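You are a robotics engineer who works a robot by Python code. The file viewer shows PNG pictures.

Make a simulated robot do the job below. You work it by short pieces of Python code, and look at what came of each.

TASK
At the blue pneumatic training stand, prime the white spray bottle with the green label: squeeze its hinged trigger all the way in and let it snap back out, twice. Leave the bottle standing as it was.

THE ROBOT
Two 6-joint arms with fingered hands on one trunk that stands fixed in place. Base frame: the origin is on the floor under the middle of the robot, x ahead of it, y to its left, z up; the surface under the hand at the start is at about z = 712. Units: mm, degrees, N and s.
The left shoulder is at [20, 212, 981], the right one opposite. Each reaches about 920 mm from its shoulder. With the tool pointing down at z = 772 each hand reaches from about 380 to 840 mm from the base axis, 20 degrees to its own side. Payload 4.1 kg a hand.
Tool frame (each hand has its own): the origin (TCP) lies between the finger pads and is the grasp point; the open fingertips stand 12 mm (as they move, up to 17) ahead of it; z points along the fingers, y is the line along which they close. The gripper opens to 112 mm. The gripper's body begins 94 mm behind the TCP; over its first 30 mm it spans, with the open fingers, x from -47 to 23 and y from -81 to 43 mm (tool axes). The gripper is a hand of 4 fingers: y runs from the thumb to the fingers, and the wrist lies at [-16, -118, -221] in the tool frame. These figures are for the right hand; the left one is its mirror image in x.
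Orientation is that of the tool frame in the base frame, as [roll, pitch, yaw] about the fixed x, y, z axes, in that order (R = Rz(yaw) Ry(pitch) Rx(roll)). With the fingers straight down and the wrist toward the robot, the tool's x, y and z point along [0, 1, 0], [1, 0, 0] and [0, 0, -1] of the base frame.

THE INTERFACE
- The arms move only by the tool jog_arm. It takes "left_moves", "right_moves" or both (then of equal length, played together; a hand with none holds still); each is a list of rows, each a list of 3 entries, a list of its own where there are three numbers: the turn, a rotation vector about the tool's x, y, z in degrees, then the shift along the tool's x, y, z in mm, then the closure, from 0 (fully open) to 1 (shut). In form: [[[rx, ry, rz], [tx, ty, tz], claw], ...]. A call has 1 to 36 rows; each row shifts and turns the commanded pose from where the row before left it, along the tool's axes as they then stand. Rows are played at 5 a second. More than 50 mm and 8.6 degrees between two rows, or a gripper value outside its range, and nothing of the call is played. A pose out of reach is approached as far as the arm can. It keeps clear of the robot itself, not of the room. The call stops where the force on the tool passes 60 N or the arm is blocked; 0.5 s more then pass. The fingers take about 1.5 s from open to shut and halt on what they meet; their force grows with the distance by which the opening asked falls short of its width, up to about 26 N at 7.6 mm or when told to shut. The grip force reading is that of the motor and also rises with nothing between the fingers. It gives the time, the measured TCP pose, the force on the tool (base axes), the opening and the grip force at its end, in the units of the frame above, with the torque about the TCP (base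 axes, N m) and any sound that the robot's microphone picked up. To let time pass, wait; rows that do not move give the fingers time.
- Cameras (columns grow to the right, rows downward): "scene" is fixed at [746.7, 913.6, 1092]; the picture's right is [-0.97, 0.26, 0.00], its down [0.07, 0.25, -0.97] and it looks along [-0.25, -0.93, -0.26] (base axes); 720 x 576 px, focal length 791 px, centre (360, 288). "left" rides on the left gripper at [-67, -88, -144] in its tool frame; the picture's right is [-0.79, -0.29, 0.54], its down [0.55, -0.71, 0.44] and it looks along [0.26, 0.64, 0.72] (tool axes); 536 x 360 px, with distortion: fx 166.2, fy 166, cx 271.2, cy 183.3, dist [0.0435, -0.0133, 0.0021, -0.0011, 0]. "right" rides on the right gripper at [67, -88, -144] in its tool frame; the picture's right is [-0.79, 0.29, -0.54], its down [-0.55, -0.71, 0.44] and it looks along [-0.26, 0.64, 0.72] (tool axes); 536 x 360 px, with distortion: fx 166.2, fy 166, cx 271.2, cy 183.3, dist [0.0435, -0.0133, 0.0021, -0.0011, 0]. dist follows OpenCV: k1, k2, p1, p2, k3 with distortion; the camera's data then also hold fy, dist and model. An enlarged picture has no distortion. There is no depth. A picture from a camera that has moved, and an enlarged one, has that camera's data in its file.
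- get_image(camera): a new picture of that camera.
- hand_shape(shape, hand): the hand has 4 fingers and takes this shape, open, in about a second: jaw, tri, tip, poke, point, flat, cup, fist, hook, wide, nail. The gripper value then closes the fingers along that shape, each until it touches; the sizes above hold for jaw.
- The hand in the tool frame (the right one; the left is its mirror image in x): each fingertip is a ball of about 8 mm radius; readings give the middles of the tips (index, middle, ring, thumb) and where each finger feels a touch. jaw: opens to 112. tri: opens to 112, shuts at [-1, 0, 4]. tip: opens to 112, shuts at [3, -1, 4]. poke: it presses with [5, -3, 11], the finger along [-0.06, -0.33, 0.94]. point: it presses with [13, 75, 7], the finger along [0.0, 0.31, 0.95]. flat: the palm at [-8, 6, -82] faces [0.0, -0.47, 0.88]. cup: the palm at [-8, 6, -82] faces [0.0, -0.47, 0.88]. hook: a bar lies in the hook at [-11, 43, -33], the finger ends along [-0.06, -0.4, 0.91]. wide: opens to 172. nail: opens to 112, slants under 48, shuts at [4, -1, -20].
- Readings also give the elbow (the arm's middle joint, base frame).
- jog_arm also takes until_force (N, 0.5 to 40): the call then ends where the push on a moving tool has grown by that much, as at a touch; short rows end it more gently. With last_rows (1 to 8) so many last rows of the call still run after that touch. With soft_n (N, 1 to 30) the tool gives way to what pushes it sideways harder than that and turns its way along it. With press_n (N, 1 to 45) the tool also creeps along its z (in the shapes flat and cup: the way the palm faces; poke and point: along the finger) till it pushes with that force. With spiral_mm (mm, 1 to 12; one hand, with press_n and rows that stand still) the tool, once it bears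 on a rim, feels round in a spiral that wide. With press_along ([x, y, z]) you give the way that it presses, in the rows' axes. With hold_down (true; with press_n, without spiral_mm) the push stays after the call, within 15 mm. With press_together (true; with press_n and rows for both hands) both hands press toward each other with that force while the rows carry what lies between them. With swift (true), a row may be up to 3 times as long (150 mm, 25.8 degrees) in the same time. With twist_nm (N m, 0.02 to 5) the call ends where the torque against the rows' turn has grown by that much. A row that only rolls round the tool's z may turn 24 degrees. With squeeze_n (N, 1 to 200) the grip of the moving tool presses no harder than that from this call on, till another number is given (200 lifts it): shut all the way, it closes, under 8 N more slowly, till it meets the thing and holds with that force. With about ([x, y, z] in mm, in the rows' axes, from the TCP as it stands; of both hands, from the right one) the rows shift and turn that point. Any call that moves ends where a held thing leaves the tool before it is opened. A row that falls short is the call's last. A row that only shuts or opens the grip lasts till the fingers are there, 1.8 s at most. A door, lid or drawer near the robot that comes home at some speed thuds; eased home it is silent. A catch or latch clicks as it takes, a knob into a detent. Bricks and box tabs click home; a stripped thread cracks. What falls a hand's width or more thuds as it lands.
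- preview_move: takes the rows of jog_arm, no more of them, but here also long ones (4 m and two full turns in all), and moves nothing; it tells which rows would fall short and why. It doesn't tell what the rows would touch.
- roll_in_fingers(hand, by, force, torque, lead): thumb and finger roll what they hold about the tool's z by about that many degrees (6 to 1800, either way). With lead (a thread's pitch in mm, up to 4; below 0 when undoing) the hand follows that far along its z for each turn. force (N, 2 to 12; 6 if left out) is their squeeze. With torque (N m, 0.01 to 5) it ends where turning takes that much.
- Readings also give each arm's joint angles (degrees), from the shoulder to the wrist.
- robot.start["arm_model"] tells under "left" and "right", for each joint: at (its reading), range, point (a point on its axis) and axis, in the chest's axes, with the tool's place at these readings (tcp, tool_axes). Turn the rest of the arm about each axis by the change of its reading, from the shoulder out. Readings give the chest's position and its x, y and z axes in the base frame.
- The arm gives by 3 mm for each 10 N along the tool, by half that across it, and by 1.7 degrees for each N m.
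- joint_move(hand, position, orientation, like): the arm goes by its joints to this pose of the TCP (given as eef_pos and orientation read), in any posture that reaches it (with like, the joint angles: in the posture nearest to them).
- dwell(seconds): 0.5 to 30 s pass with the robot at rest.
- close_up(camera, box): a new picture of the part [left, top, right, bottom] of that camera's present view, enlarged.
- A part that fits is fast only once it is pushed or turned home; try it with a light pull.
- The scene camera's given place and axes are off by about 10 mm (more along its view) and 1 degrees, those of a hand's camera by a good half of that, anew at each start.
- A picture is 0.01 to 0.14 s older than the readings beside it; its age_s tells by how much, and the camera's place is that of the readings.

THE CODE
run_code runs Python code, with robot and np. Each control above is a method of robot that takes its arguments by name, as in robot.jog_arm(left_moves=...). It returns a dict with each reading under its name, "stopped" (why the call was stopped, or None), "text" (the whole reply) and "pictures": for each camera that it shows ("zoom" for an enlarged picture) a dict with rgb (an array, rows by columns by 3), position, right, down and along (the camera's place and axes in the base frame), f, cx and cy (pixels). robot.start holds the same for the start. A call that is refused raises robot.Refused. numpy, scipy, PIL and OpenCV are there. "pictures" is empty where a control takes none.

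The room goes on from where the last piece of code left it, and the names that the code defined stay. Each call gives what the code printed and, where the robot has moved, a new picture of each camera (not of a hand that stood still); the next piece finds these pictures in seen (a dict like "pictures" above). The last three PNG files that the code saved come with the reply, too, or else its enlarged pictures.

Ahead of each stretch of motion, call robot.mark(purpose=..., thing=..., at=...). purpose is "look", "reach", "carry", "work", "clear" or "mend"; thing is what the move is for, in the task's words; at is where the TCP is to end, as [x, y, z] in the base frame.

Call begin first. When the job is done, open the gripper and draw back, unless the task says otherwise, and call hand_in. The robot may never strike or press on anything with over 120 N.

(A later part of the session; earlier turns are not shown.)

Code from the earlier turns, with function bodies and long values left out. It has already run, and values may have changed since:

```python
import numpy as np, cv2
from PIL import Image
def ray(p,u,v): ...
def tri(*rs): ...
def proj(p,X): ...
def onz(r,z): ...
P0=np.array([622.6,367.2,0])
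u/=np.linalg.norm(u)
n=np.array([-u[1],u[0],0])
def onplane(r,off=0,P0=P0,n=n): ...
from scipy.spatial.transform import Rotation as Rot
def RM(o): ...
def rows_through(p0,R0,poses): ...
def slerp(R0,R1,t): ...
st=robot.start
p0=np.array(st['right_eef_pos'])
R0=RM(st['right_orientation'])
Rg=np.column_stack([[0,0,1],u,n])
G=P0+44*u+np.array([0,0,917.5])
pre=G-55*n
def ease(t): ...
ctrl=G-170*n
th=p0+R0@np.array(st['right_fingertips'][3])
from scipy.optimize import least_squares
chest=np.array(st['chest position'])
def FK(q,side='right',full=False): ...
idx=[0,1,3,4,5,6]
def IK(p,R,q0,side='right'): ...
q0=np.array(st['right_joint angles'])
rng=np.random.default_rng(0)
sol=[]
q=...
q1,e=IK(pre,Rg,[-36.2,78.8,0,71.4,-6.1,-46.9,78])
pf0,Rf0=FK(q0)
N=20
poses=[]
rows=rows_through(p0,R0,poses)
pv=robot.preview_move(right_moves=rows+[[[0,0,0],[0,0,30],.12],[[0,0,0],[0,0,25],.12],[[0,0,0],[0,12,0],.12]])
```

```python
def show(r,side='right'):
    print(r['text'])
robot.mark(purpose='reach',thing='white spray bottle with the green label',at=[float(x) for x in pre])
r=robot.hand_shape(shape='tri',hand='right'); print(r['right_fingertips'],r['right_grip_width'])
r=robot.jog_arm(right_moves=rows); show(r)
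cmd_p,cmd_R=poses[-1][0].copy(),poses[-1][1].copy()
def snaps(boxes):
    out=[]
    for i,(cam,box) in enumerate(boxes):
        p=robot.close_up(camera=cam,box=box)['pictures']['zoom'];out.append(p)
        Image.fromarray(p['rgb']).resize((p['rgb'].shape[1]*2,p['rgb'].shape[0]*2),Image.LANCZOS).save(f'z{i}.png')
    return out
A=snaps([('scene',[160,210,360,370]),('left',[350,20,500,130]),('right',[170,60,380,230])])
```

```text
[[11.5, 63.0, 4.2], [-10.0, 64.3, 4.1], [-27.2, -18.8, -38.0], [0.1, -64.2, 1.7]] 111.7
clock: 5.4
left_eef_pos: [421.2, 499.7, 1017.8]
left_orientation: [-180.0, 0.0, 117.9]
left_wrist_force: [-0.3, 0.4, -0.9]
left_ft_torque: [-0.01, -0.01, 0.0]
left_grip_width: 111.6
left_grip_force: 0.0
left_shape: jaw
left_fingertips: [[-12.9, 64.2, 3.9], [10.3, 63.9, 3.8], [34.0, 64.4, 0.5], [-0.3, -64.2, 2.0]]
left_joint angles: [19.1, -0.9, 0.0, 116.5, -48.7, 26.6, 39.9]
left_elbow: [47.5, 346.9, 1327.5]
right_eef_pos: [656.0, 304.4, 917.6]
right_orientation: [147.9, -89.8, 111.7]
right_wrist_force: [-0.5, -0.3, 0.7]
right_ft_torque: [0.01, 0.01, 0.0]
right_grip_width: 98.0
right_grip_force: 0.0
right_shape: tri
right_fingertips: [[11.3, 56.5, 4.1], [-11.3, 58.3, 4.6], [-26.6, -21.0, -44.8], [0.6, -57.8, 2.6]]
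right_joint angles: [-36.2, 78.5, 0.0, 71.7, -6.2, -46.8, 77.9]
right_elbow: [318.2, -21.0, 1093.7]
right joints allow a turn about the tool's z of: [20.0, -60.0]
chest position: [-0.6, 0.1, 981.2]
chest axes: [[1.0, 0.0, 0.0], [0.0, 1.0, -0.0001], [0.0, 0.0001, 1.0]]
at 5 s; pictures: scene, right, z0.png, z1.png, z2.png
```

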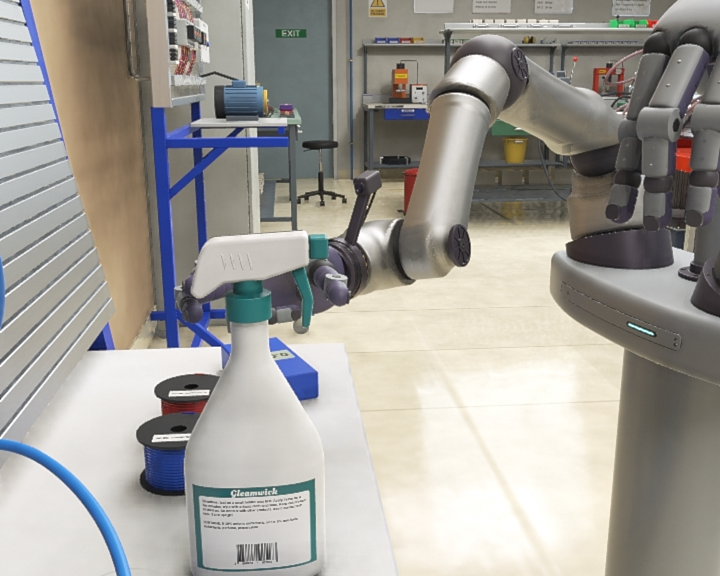

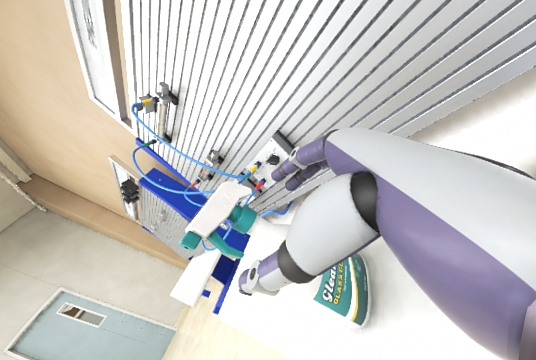

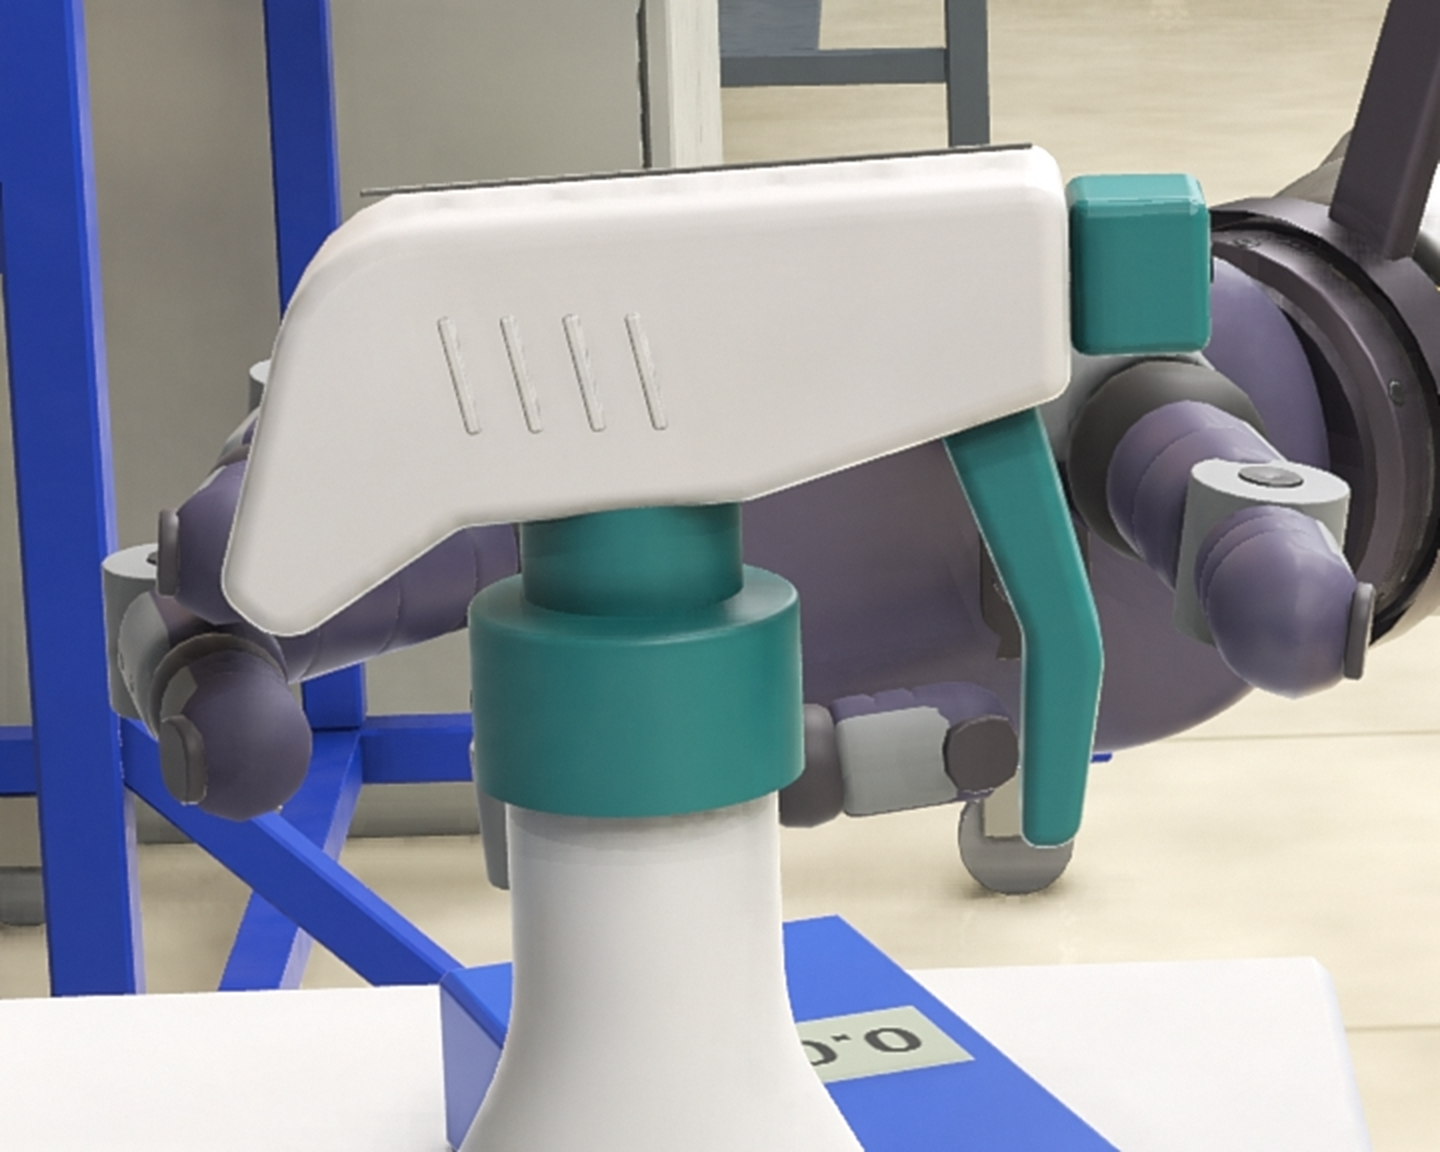

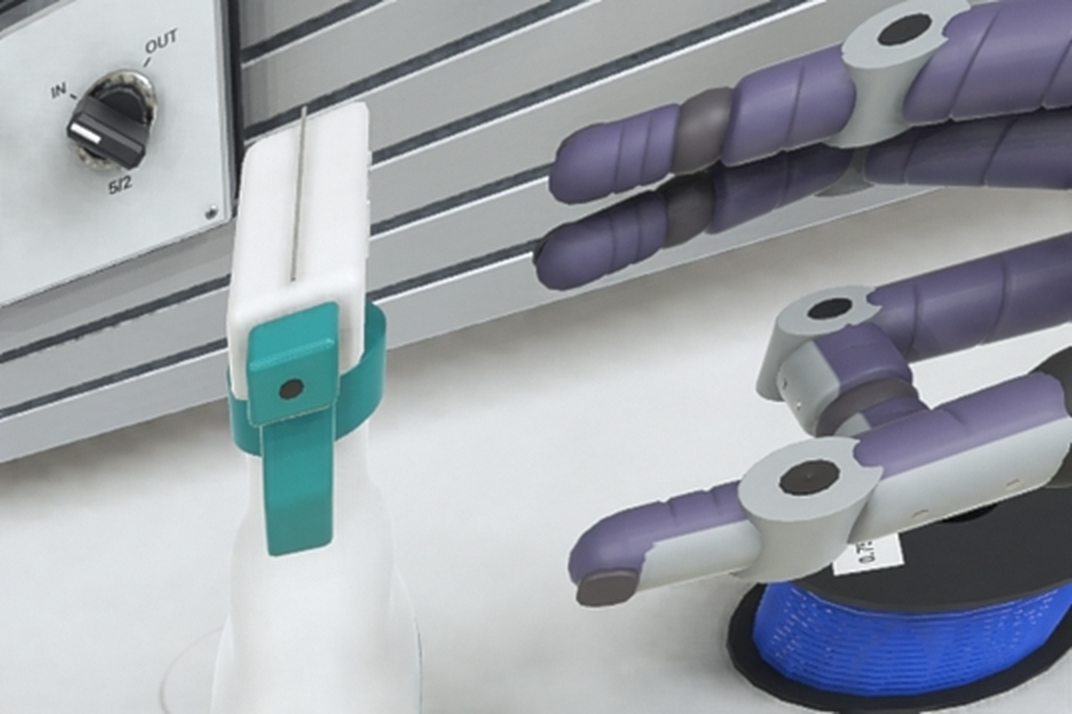

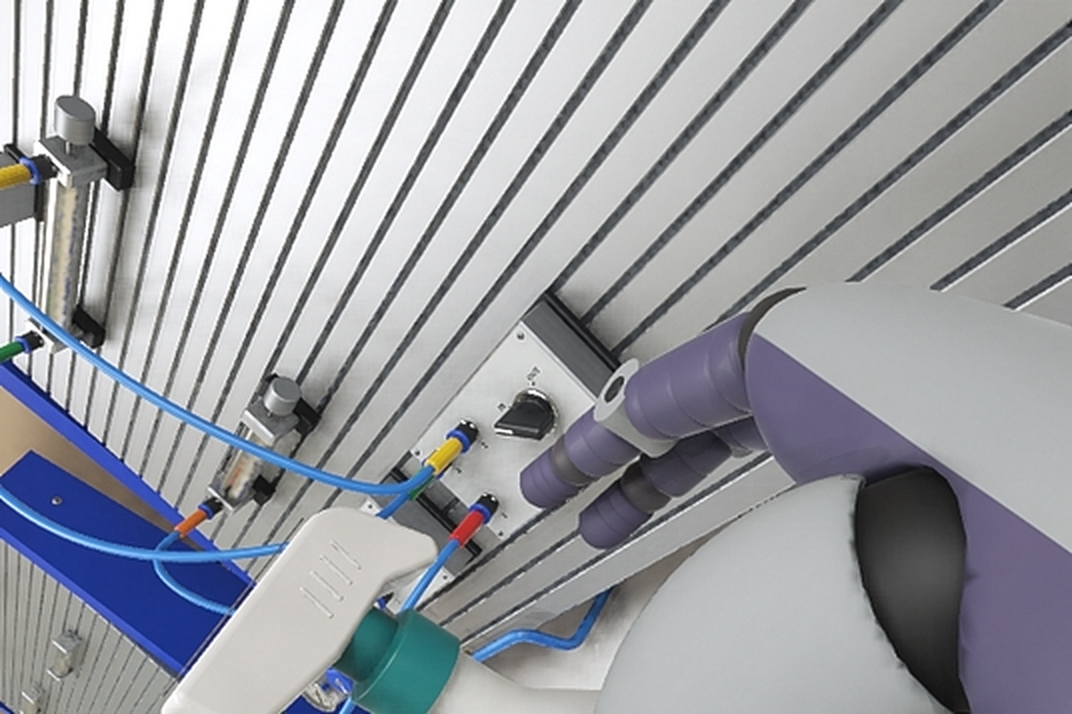

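```python
def tips(r):
    p=np.array(r['right_eef_pos']);R=RM(r['right_orientation'])
    return [p+R@np.array(t) for t in r['right_fingertips']]
T=tips(r)
obs={3:((1290,622),(606,563)),1:((243,748),(567,258)),0:((236,553),(581,172))}
offs=[]
for k,(s_,l_) in obs.items():
    X,e=tri(ray(A[0],s_[0]/2,s_[1]/2),ray(A[1],l_[0]/2,l_[1]/2))
    print(k,X,e,T[k].round(1),(T[k]-X).round(1),proj(A[0],T[k])*2,proj(A[1],T[k])*2); offs.append(T[k]-X)
print(np.mean(offs,0))
print('nozzle',tri(ray(A[0],1212/2,270/2),ray(A[1],291/2,388/2)))
print('seam f',tri(ray(A[0],1031/2,146/2),ray(A[1],293/2,281/2)))
print('seam r',tri(ray(A[0],361/2,191/2),ray(A[1],305/2,107/2)))
B=snaps([('right',[165,165,285,285])])
print({k:v for k,v in B[0].items() if k!='rgb'})
```

```text
3 [601.  315.3 917.3] [2.5, 2.5] [599.6 317.4 918.1] [-1.4  2.1  0.8] [1321.73684409  634.88581402] [600.03715224 555.88740399]
1 [716.6 294.8 906.2] [1.5, 1.5] [714.2 298.4 906.4] [-2.4  3.6  0.2] [275.15498104 764.80778119] [553.53428085 262.96385843]
0 [716.1 294.7 928.5] [1.6, 1.6] [712.3 298.3 929. ] [-3.8  3.6  0.5] [281.66191684 566.15982866] [568.60942841 178.27715888]
[-2.53246029  3.07560986  0.490771  ]
nozzle (array([622.8, 367.5, 971.1]), [0.5, 0.5])
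seam f (array([640.1, 364. , 983.6]), [1.0, 1.0])
seam r (array([705.3, 351.7, 980.3]), [0.7, 0.7])
{'position': array([544.8, 179.3, 985.8]), 'right': array([ 0.1869, -0.5858, -0.7886]), 'down': array([-0.6181,  0.554 , -0.5578]), 'along': array([ 0.7636,  0.5916, -0.2585]), 'f': 501.7, 'cx': 404.7, 'cy': 55.3, 'age_s': 0.041}
at 5 s; pictures: z0.png
```

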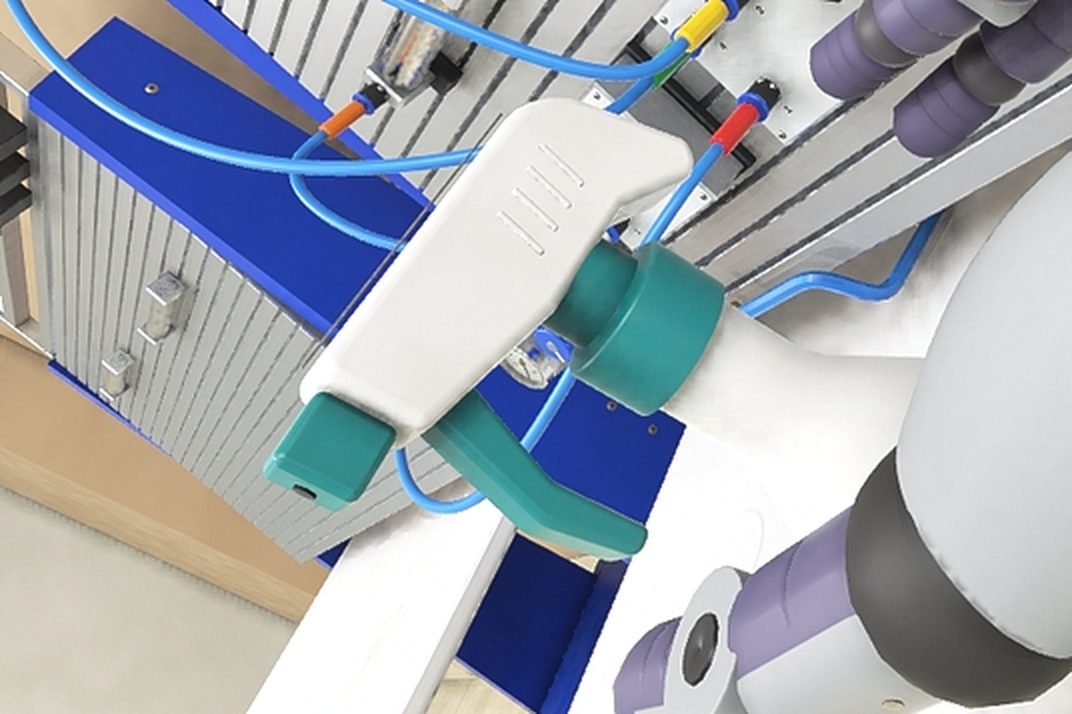

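```python
print('nozzle 3 cams',tri(ray(B[0],304/2,492/2),ray(A[1],291/2,388/2)),tri(ray(B[0],304/2,492/2),ray(A[0],1212/2,270/2)))
off=np.array([-2.5,2.5,0.5]); Pb=P0+off
Rg2=Rg@Rot.from_rotvec([0,0,2.5],degrees=True).as_matrix()
G=Pb+44*u-2*n; G[2]=917.3
def go(target,Rt,c0,c1,N,cfun=None,**kw):
    global cmd_p,cmd_R
    ps=[]
    for i in range(1,N+1):
        t=ease(i/N); ct=cfun(i/N) if cfun else t
        ps.append((cmd_p+(target-cmd_p)*t,slerp(cmd_R,Rt,t),c0+(c1-c0)*ct))
    rr=robot.jog_arm(right_moves=rows_through(cmd_p,cmd_R,ps),**kw)
    cmd_p,cmd_R=np.array(target,float),Rt
    return rr
def brief(r):
    print('\n'.join(l for l in r['text'].split('\n') if not l.startswith(('left','chest'))))
robot.mark(purpose='reach',thing='trigger of the spray bottle',at=[float(x) for x in G])
r=go(G,Rg2,0.12,0.32,8,cfun=lambda t:max(0,(t-.5)*2)); brief(r); print(G)
A=snaps([('scene',[160,210,360,370]),('left',[350,20,470,120]),('right',[170,130,320,280])])
```

```text
nozzle 3 cams (array([619.5, 368. , 973.1]), [0.1, 0.1]) (array([624.3, 377.3, 973.1]), [1.2, 1.2])
clock: 7.4
right_eef_pos: [662.8, 359.4, 919.0]
right_orientation: [-87.2, -87.6, -13.2]
right_wrist_force: [-0.3, 0.2, 0.8]
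right_ft_torque: [-0.01, -0.02, 0.01]
right_grip_width: 73.9
right_grip_force: 0.0
right_shape: tri
right_fingertips: [[10.0, 44.8, 3.9], [-10.9, 44.7, 3.7], [-27.6, -21.3, -46.5], [-0.1, -44.6, 3.1]]
right_joint angles: [-40.0, 85.7, 0.0, 54.2, -0.7, -35.2, 77.3]
right_elbow: [306.0, 15.6, 1057.1]
right joints allow a turn about the tool's z of: [30.0, -40.0]
[663.00195738 359.72893923 917.3       ]
at 7 s; pictures: scene, right, z0.png, z1.png, z2.png
```

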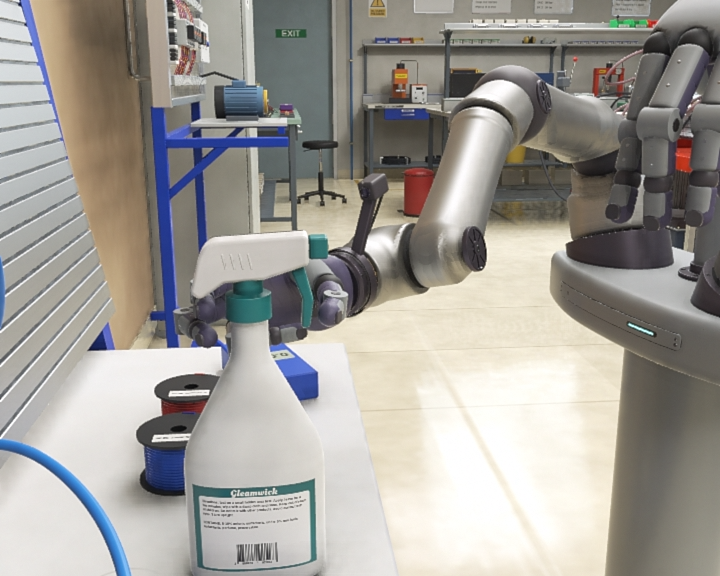

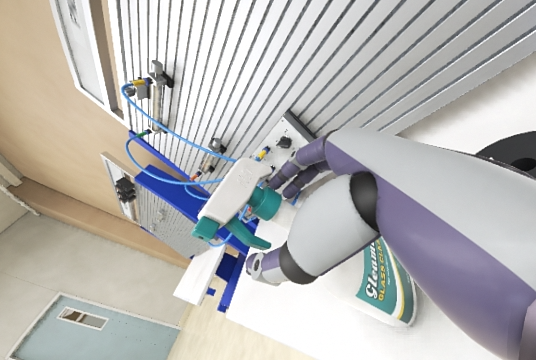

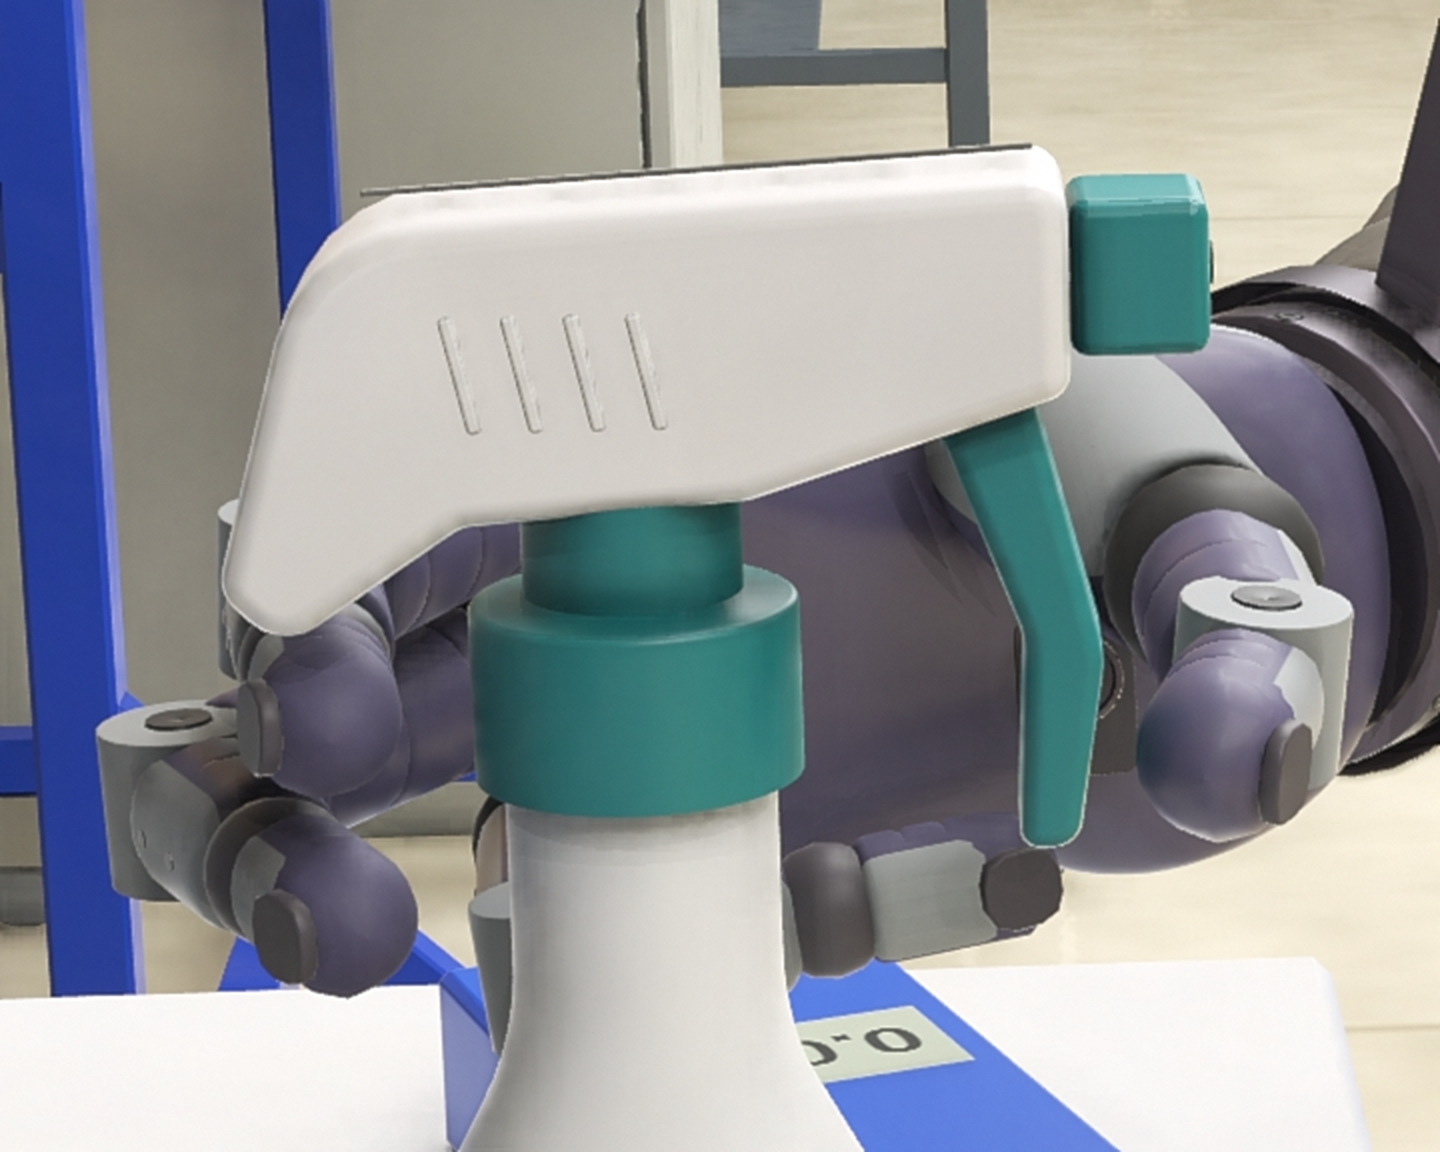

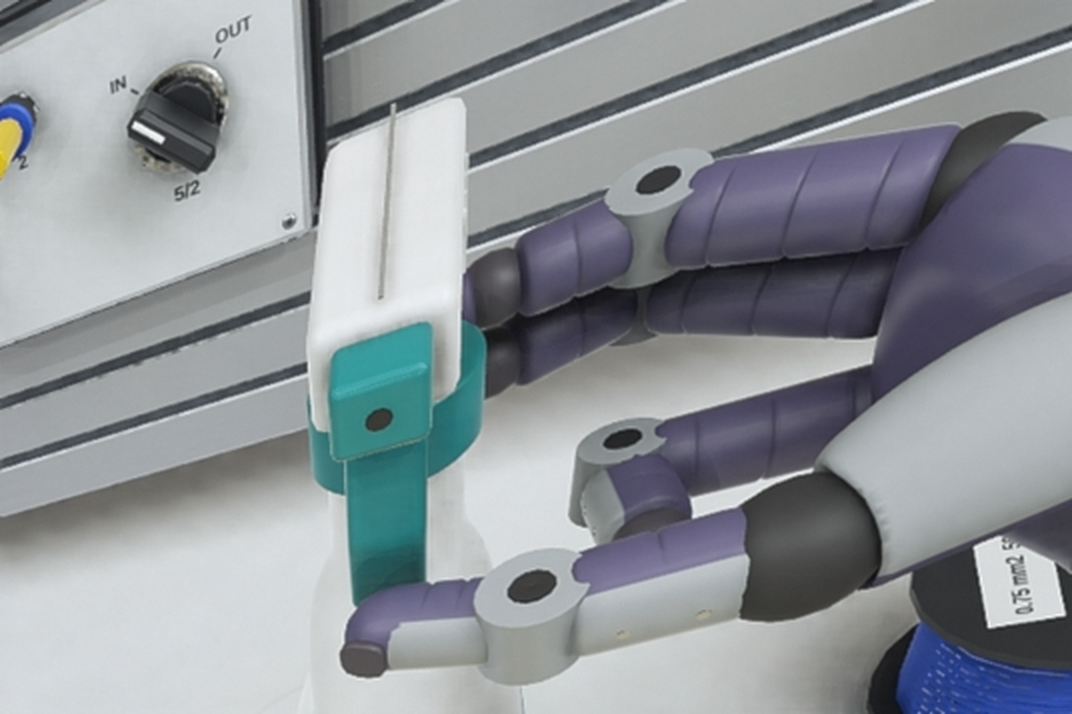

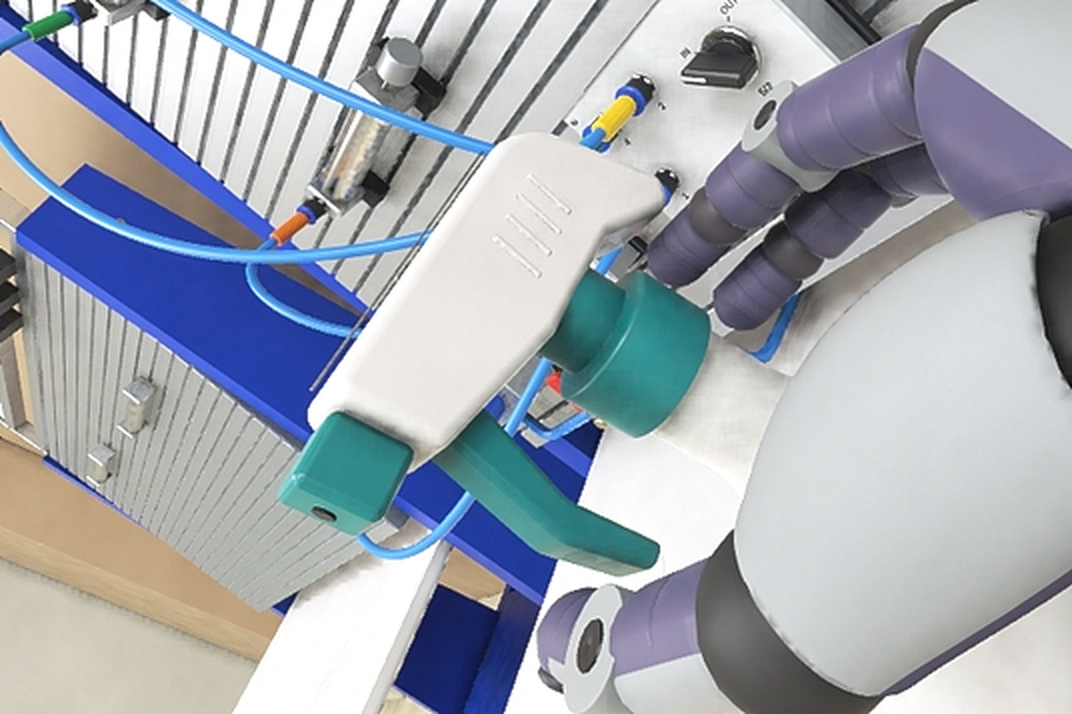

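```python
def yrows(seq):
    # seq: (dy, claw)
    global cmd_p
    for dy,c in seq: cmd_p=cmd_p+cmd_R[:,1]*dy
    return [[[0,0,0],[0,float(dy),0],float(c)] for dy,c in seq]
robot.mark(purpose='work',thing='trigger of the spray bottle',at=[float(x) for x in G+10*u])
r=robot.jog_arm(right_moves=yrows([(-0.8,.36),(-0.5,.40),(0,.43),(0.3,.46),(1.2,.49),(1.5,.52),(1.5,.55)])); brief(r)
A=snaps([('scene',[160,210,360,370]),('left',[350,20,470,120])])
```

```text
clock: 9.5
right_eef_pos: [667.0, 359.5, 917.8]
right_orientation: [-84.6, -87.9, -15.9]
right_wrist_force: [0.8, 0.6, 0.2]
right_ft_torque: [-0.04, -0.1, 0.07]
right_grip_width: 45.0
right_grip_force: 5.1
right_shape: tri
right_fingertips: [[9.5, 30.4, 4.0], [-10.7, 31.2, 4.2], [-27.0, -24.5, -57.1], [-0.8, -28.8, 3.4]]
right_touch: [[9.0, 25.8, 3.7], [-12.2, 25.3, 4.4], -, [1.6, -23.5, 3.6]]
right_joint angles: [-39.8, 86.2, 0.0, 52.9, -1.2, -34.6, 77.4]
right_elbow: [305.8, 18.4, 1052.4]
right joints allow a turn about the tool's z of: [60.0, -40.0]
heard: click
at 11 s; pictures: scene, right, z0.png, z1.png
```

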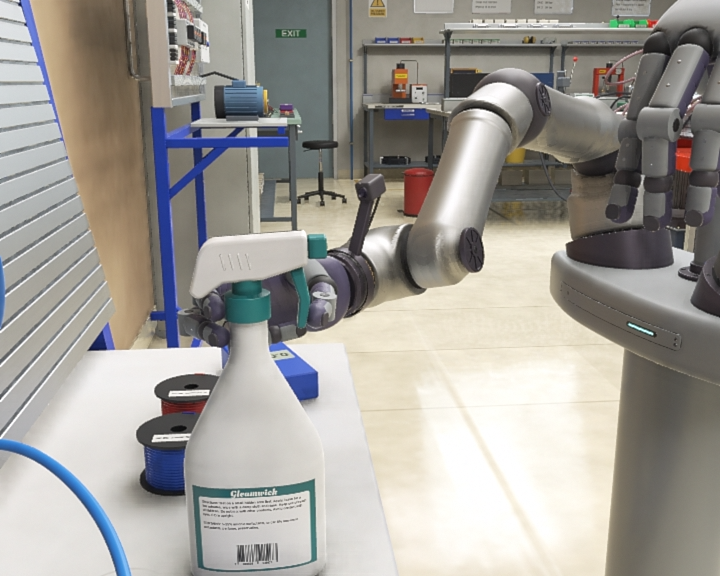

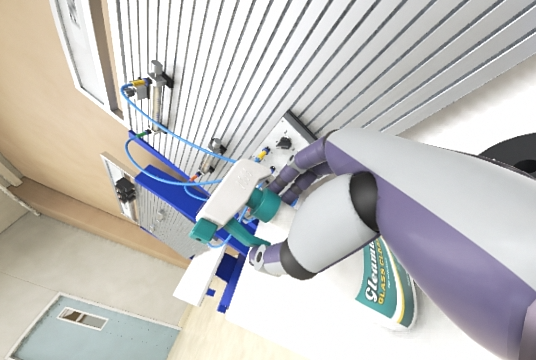

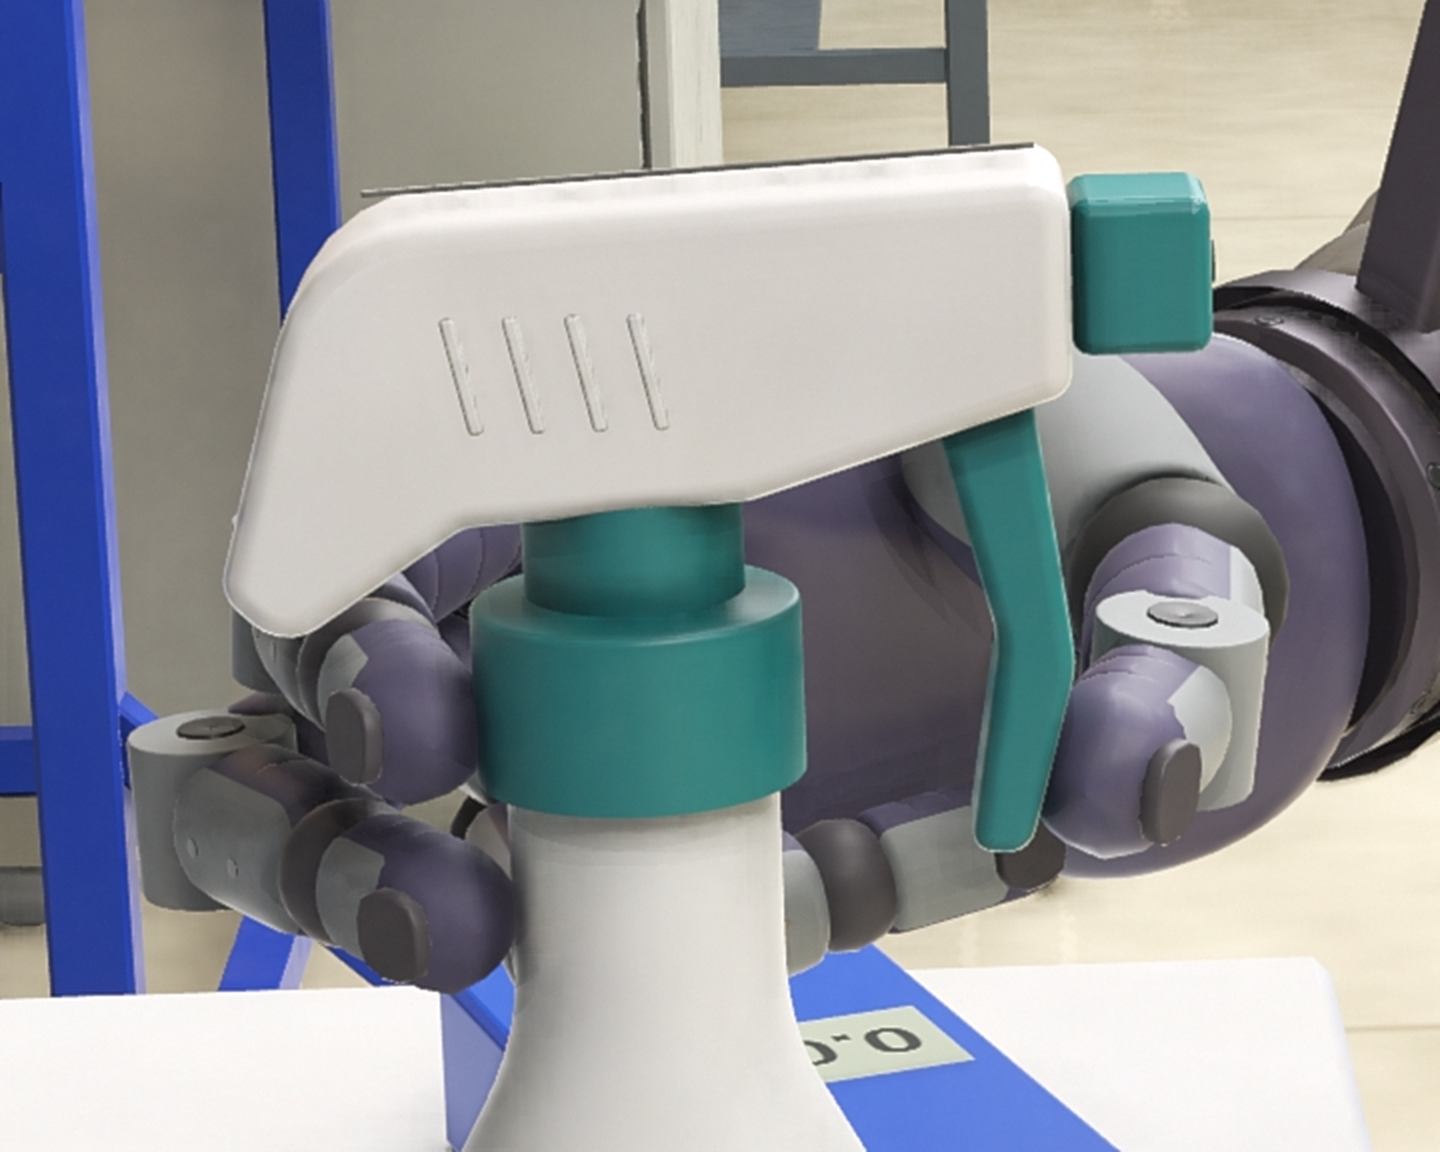

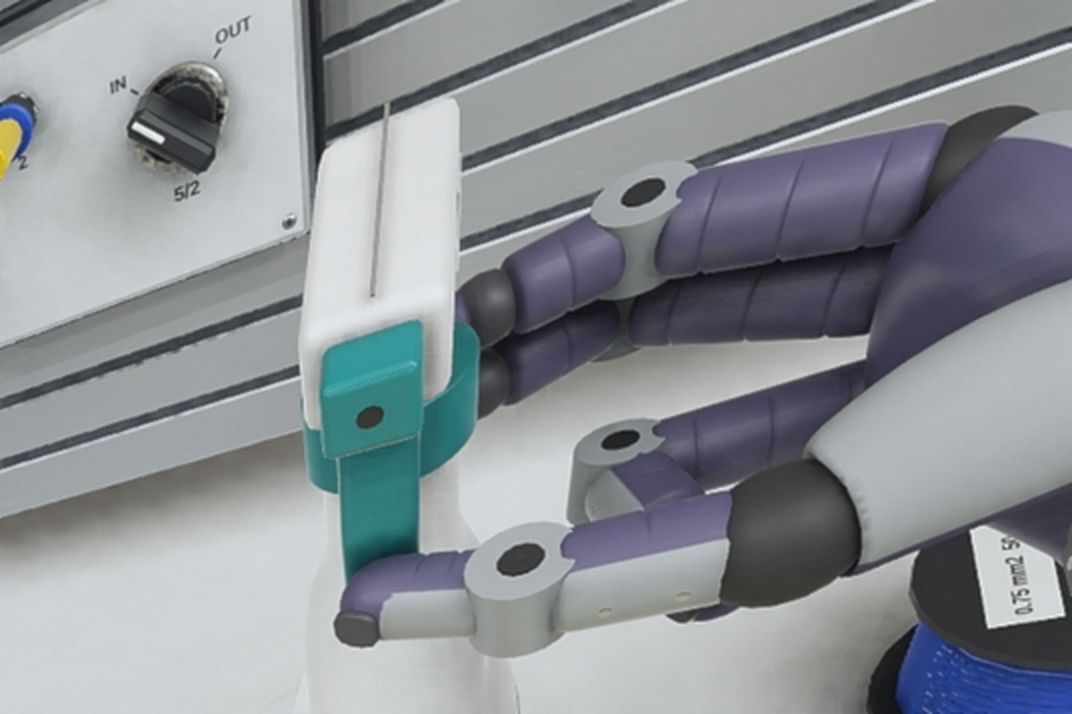

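```python
r=robot.get_image(camera='scene'); print(r['text'])
r=robot.dwell(seconds=0.5); brief(r)
A=snaps([('scene',[160,210,360,370]),('scene',[150,430,350,576]),('right',[170,130,320,280])])
```

```text
taken
clock: 11.8
right_eef_pos: [666.5, 359.7, 917.7]
right_orientation: [-88.2, -87.7, -12.4]
right_wrist_force: [-0.9, 0.1, -0.4]
right_mean force: [-1.47, 0.3, 0.38]
right_ft_torque: [-0.01, -0.08, 0.0]
right_grip_width: 49.5
right_grip_force: 2.3
right_shape: tri
right_fingertips: [[9.4, 34.3, 5.2], [-10.7, 32.7, 5.2], [-26.9, -23.7, -57.9], [0.3, -35.4, 4.4]]
right_touch: [[8.8, 28.5, 4.1], [-12.0, 27.0, 4.3], -, [2.8, -29.4, 3.6]]
right_joint angles: [-39.8, 86.2, 0.0, 53.1, -1.0, -34.6, 77.4]
right_elbow: [305.8, 18.4, 1052.4]
at 12 s; pictures: scene, z0.png, z1.png, z2.png
```

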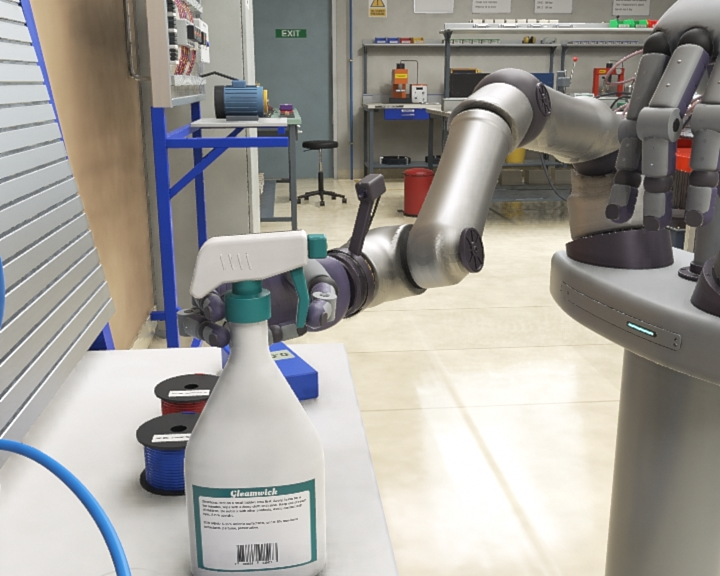

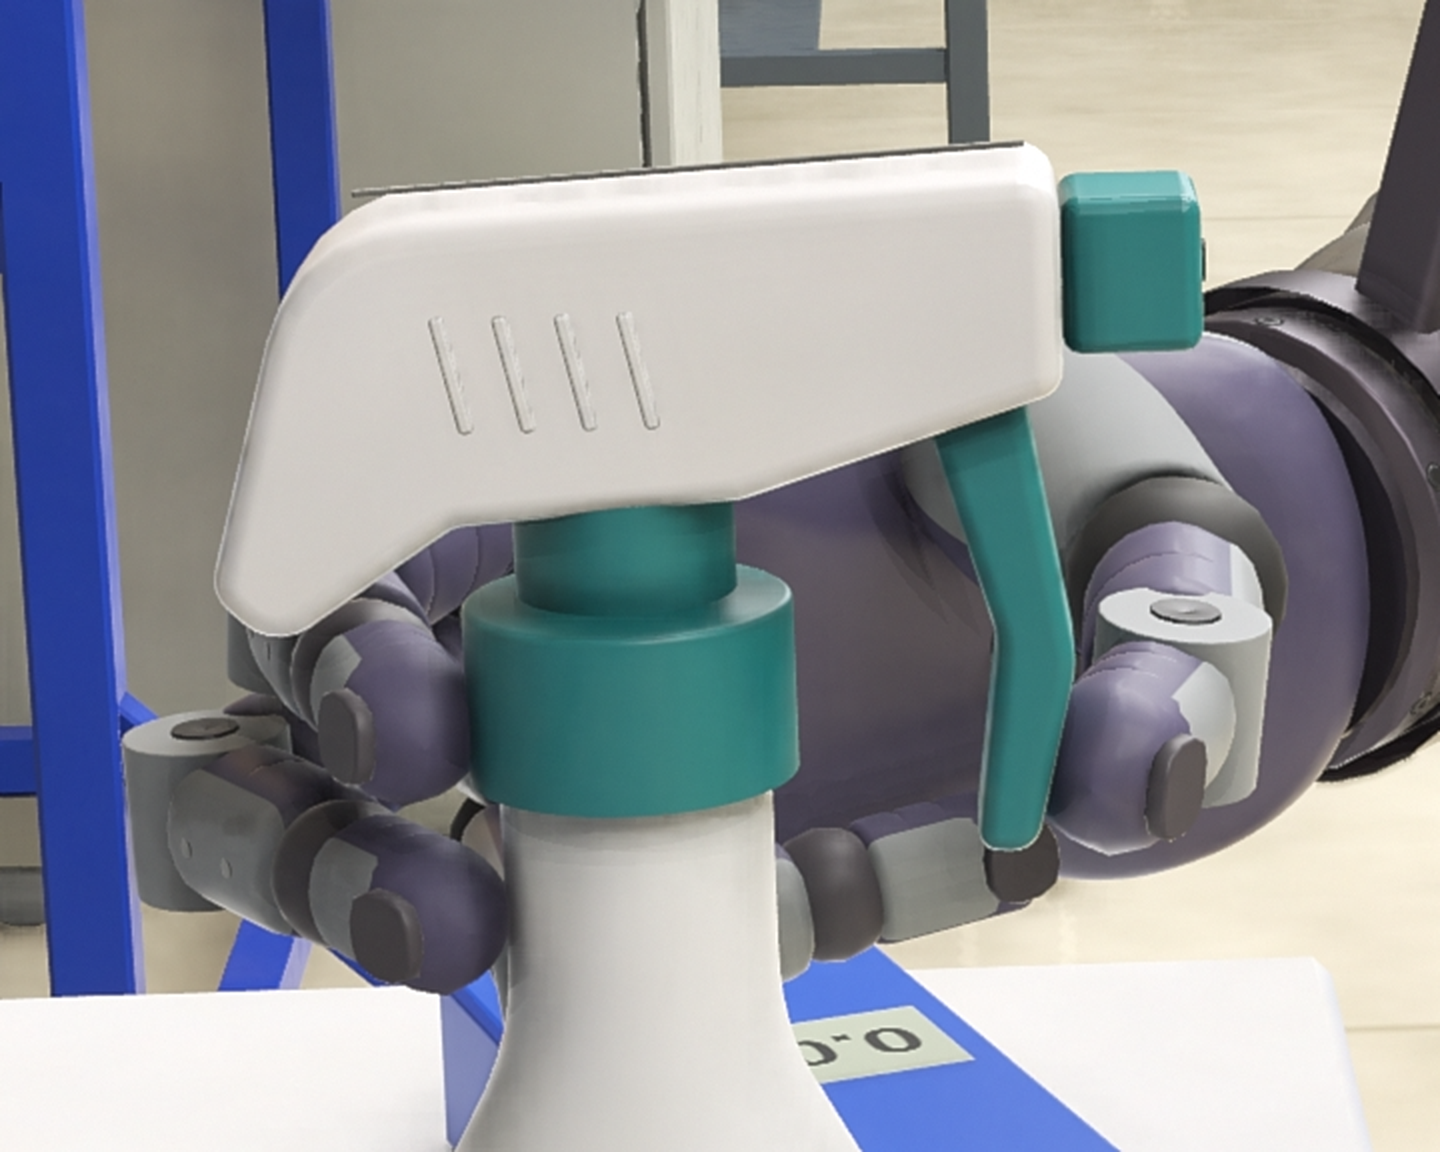

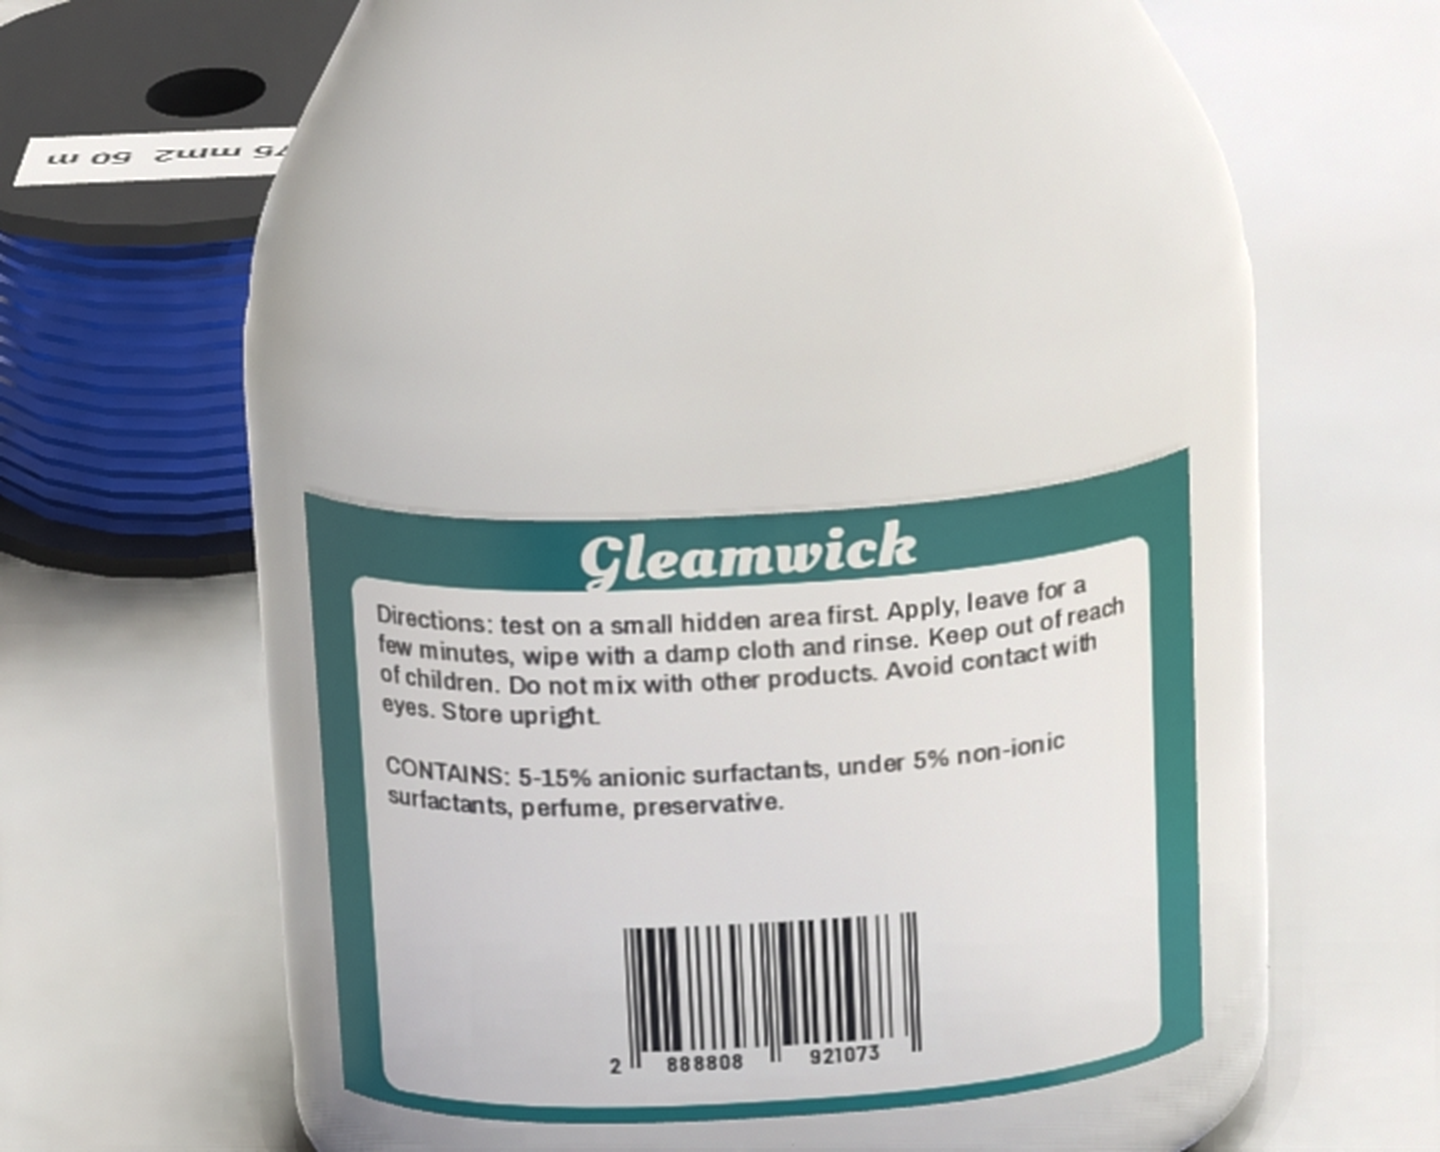

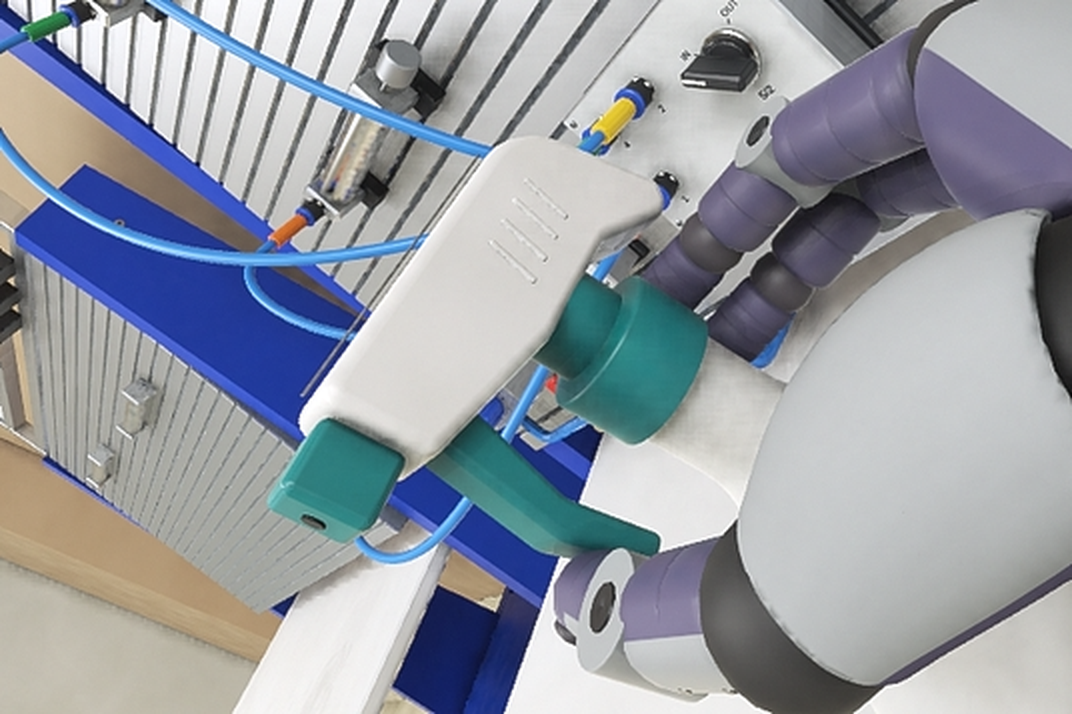

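```python
robot.mark(purpose='work',thing='trigger of the spray bottle',at=[float(x) for x in cmd_p-4*u])
r1=robot.jog_arm(right_moves=yrows([(-2,.40),(-2,.36)])); brief(r1); print(r1['pictures'].keys())
A=snaps([('scene',[160,210,360,370]),('left',[350,20,470,120])])
```

```text
clock: 13.1
right_eef_pos: [662.1, 359.9, 918.3]
right_orientation: [-88.2, -87.6, -12.3]
right_wrist_force: [-0.2, -0.5, -0.3]
right_ft_torque: [0.03, 0.0, 0.0]
right_grip_width: 64.9
right_grip_force: 0.1
right_shape: tri
right_fingertips: [[9.9, 40.1, 5.1], [-11.3, 38.8, 4.4], [-26.5, -22.9, -55.1], [-1.3, -42.0, 3.4]]
right_joint angles: [-40.2, 85.5, 0.0, 54.5, -0.4, -35.4, 77.1]
right_elbow: [305.8, 13.7, 1055.1]
right joints allow a turn about the tool's z of: [60.0, -40.0]
dict_keys([])
at 13 s; pictures: scene, right, z0.png, z1.png
```

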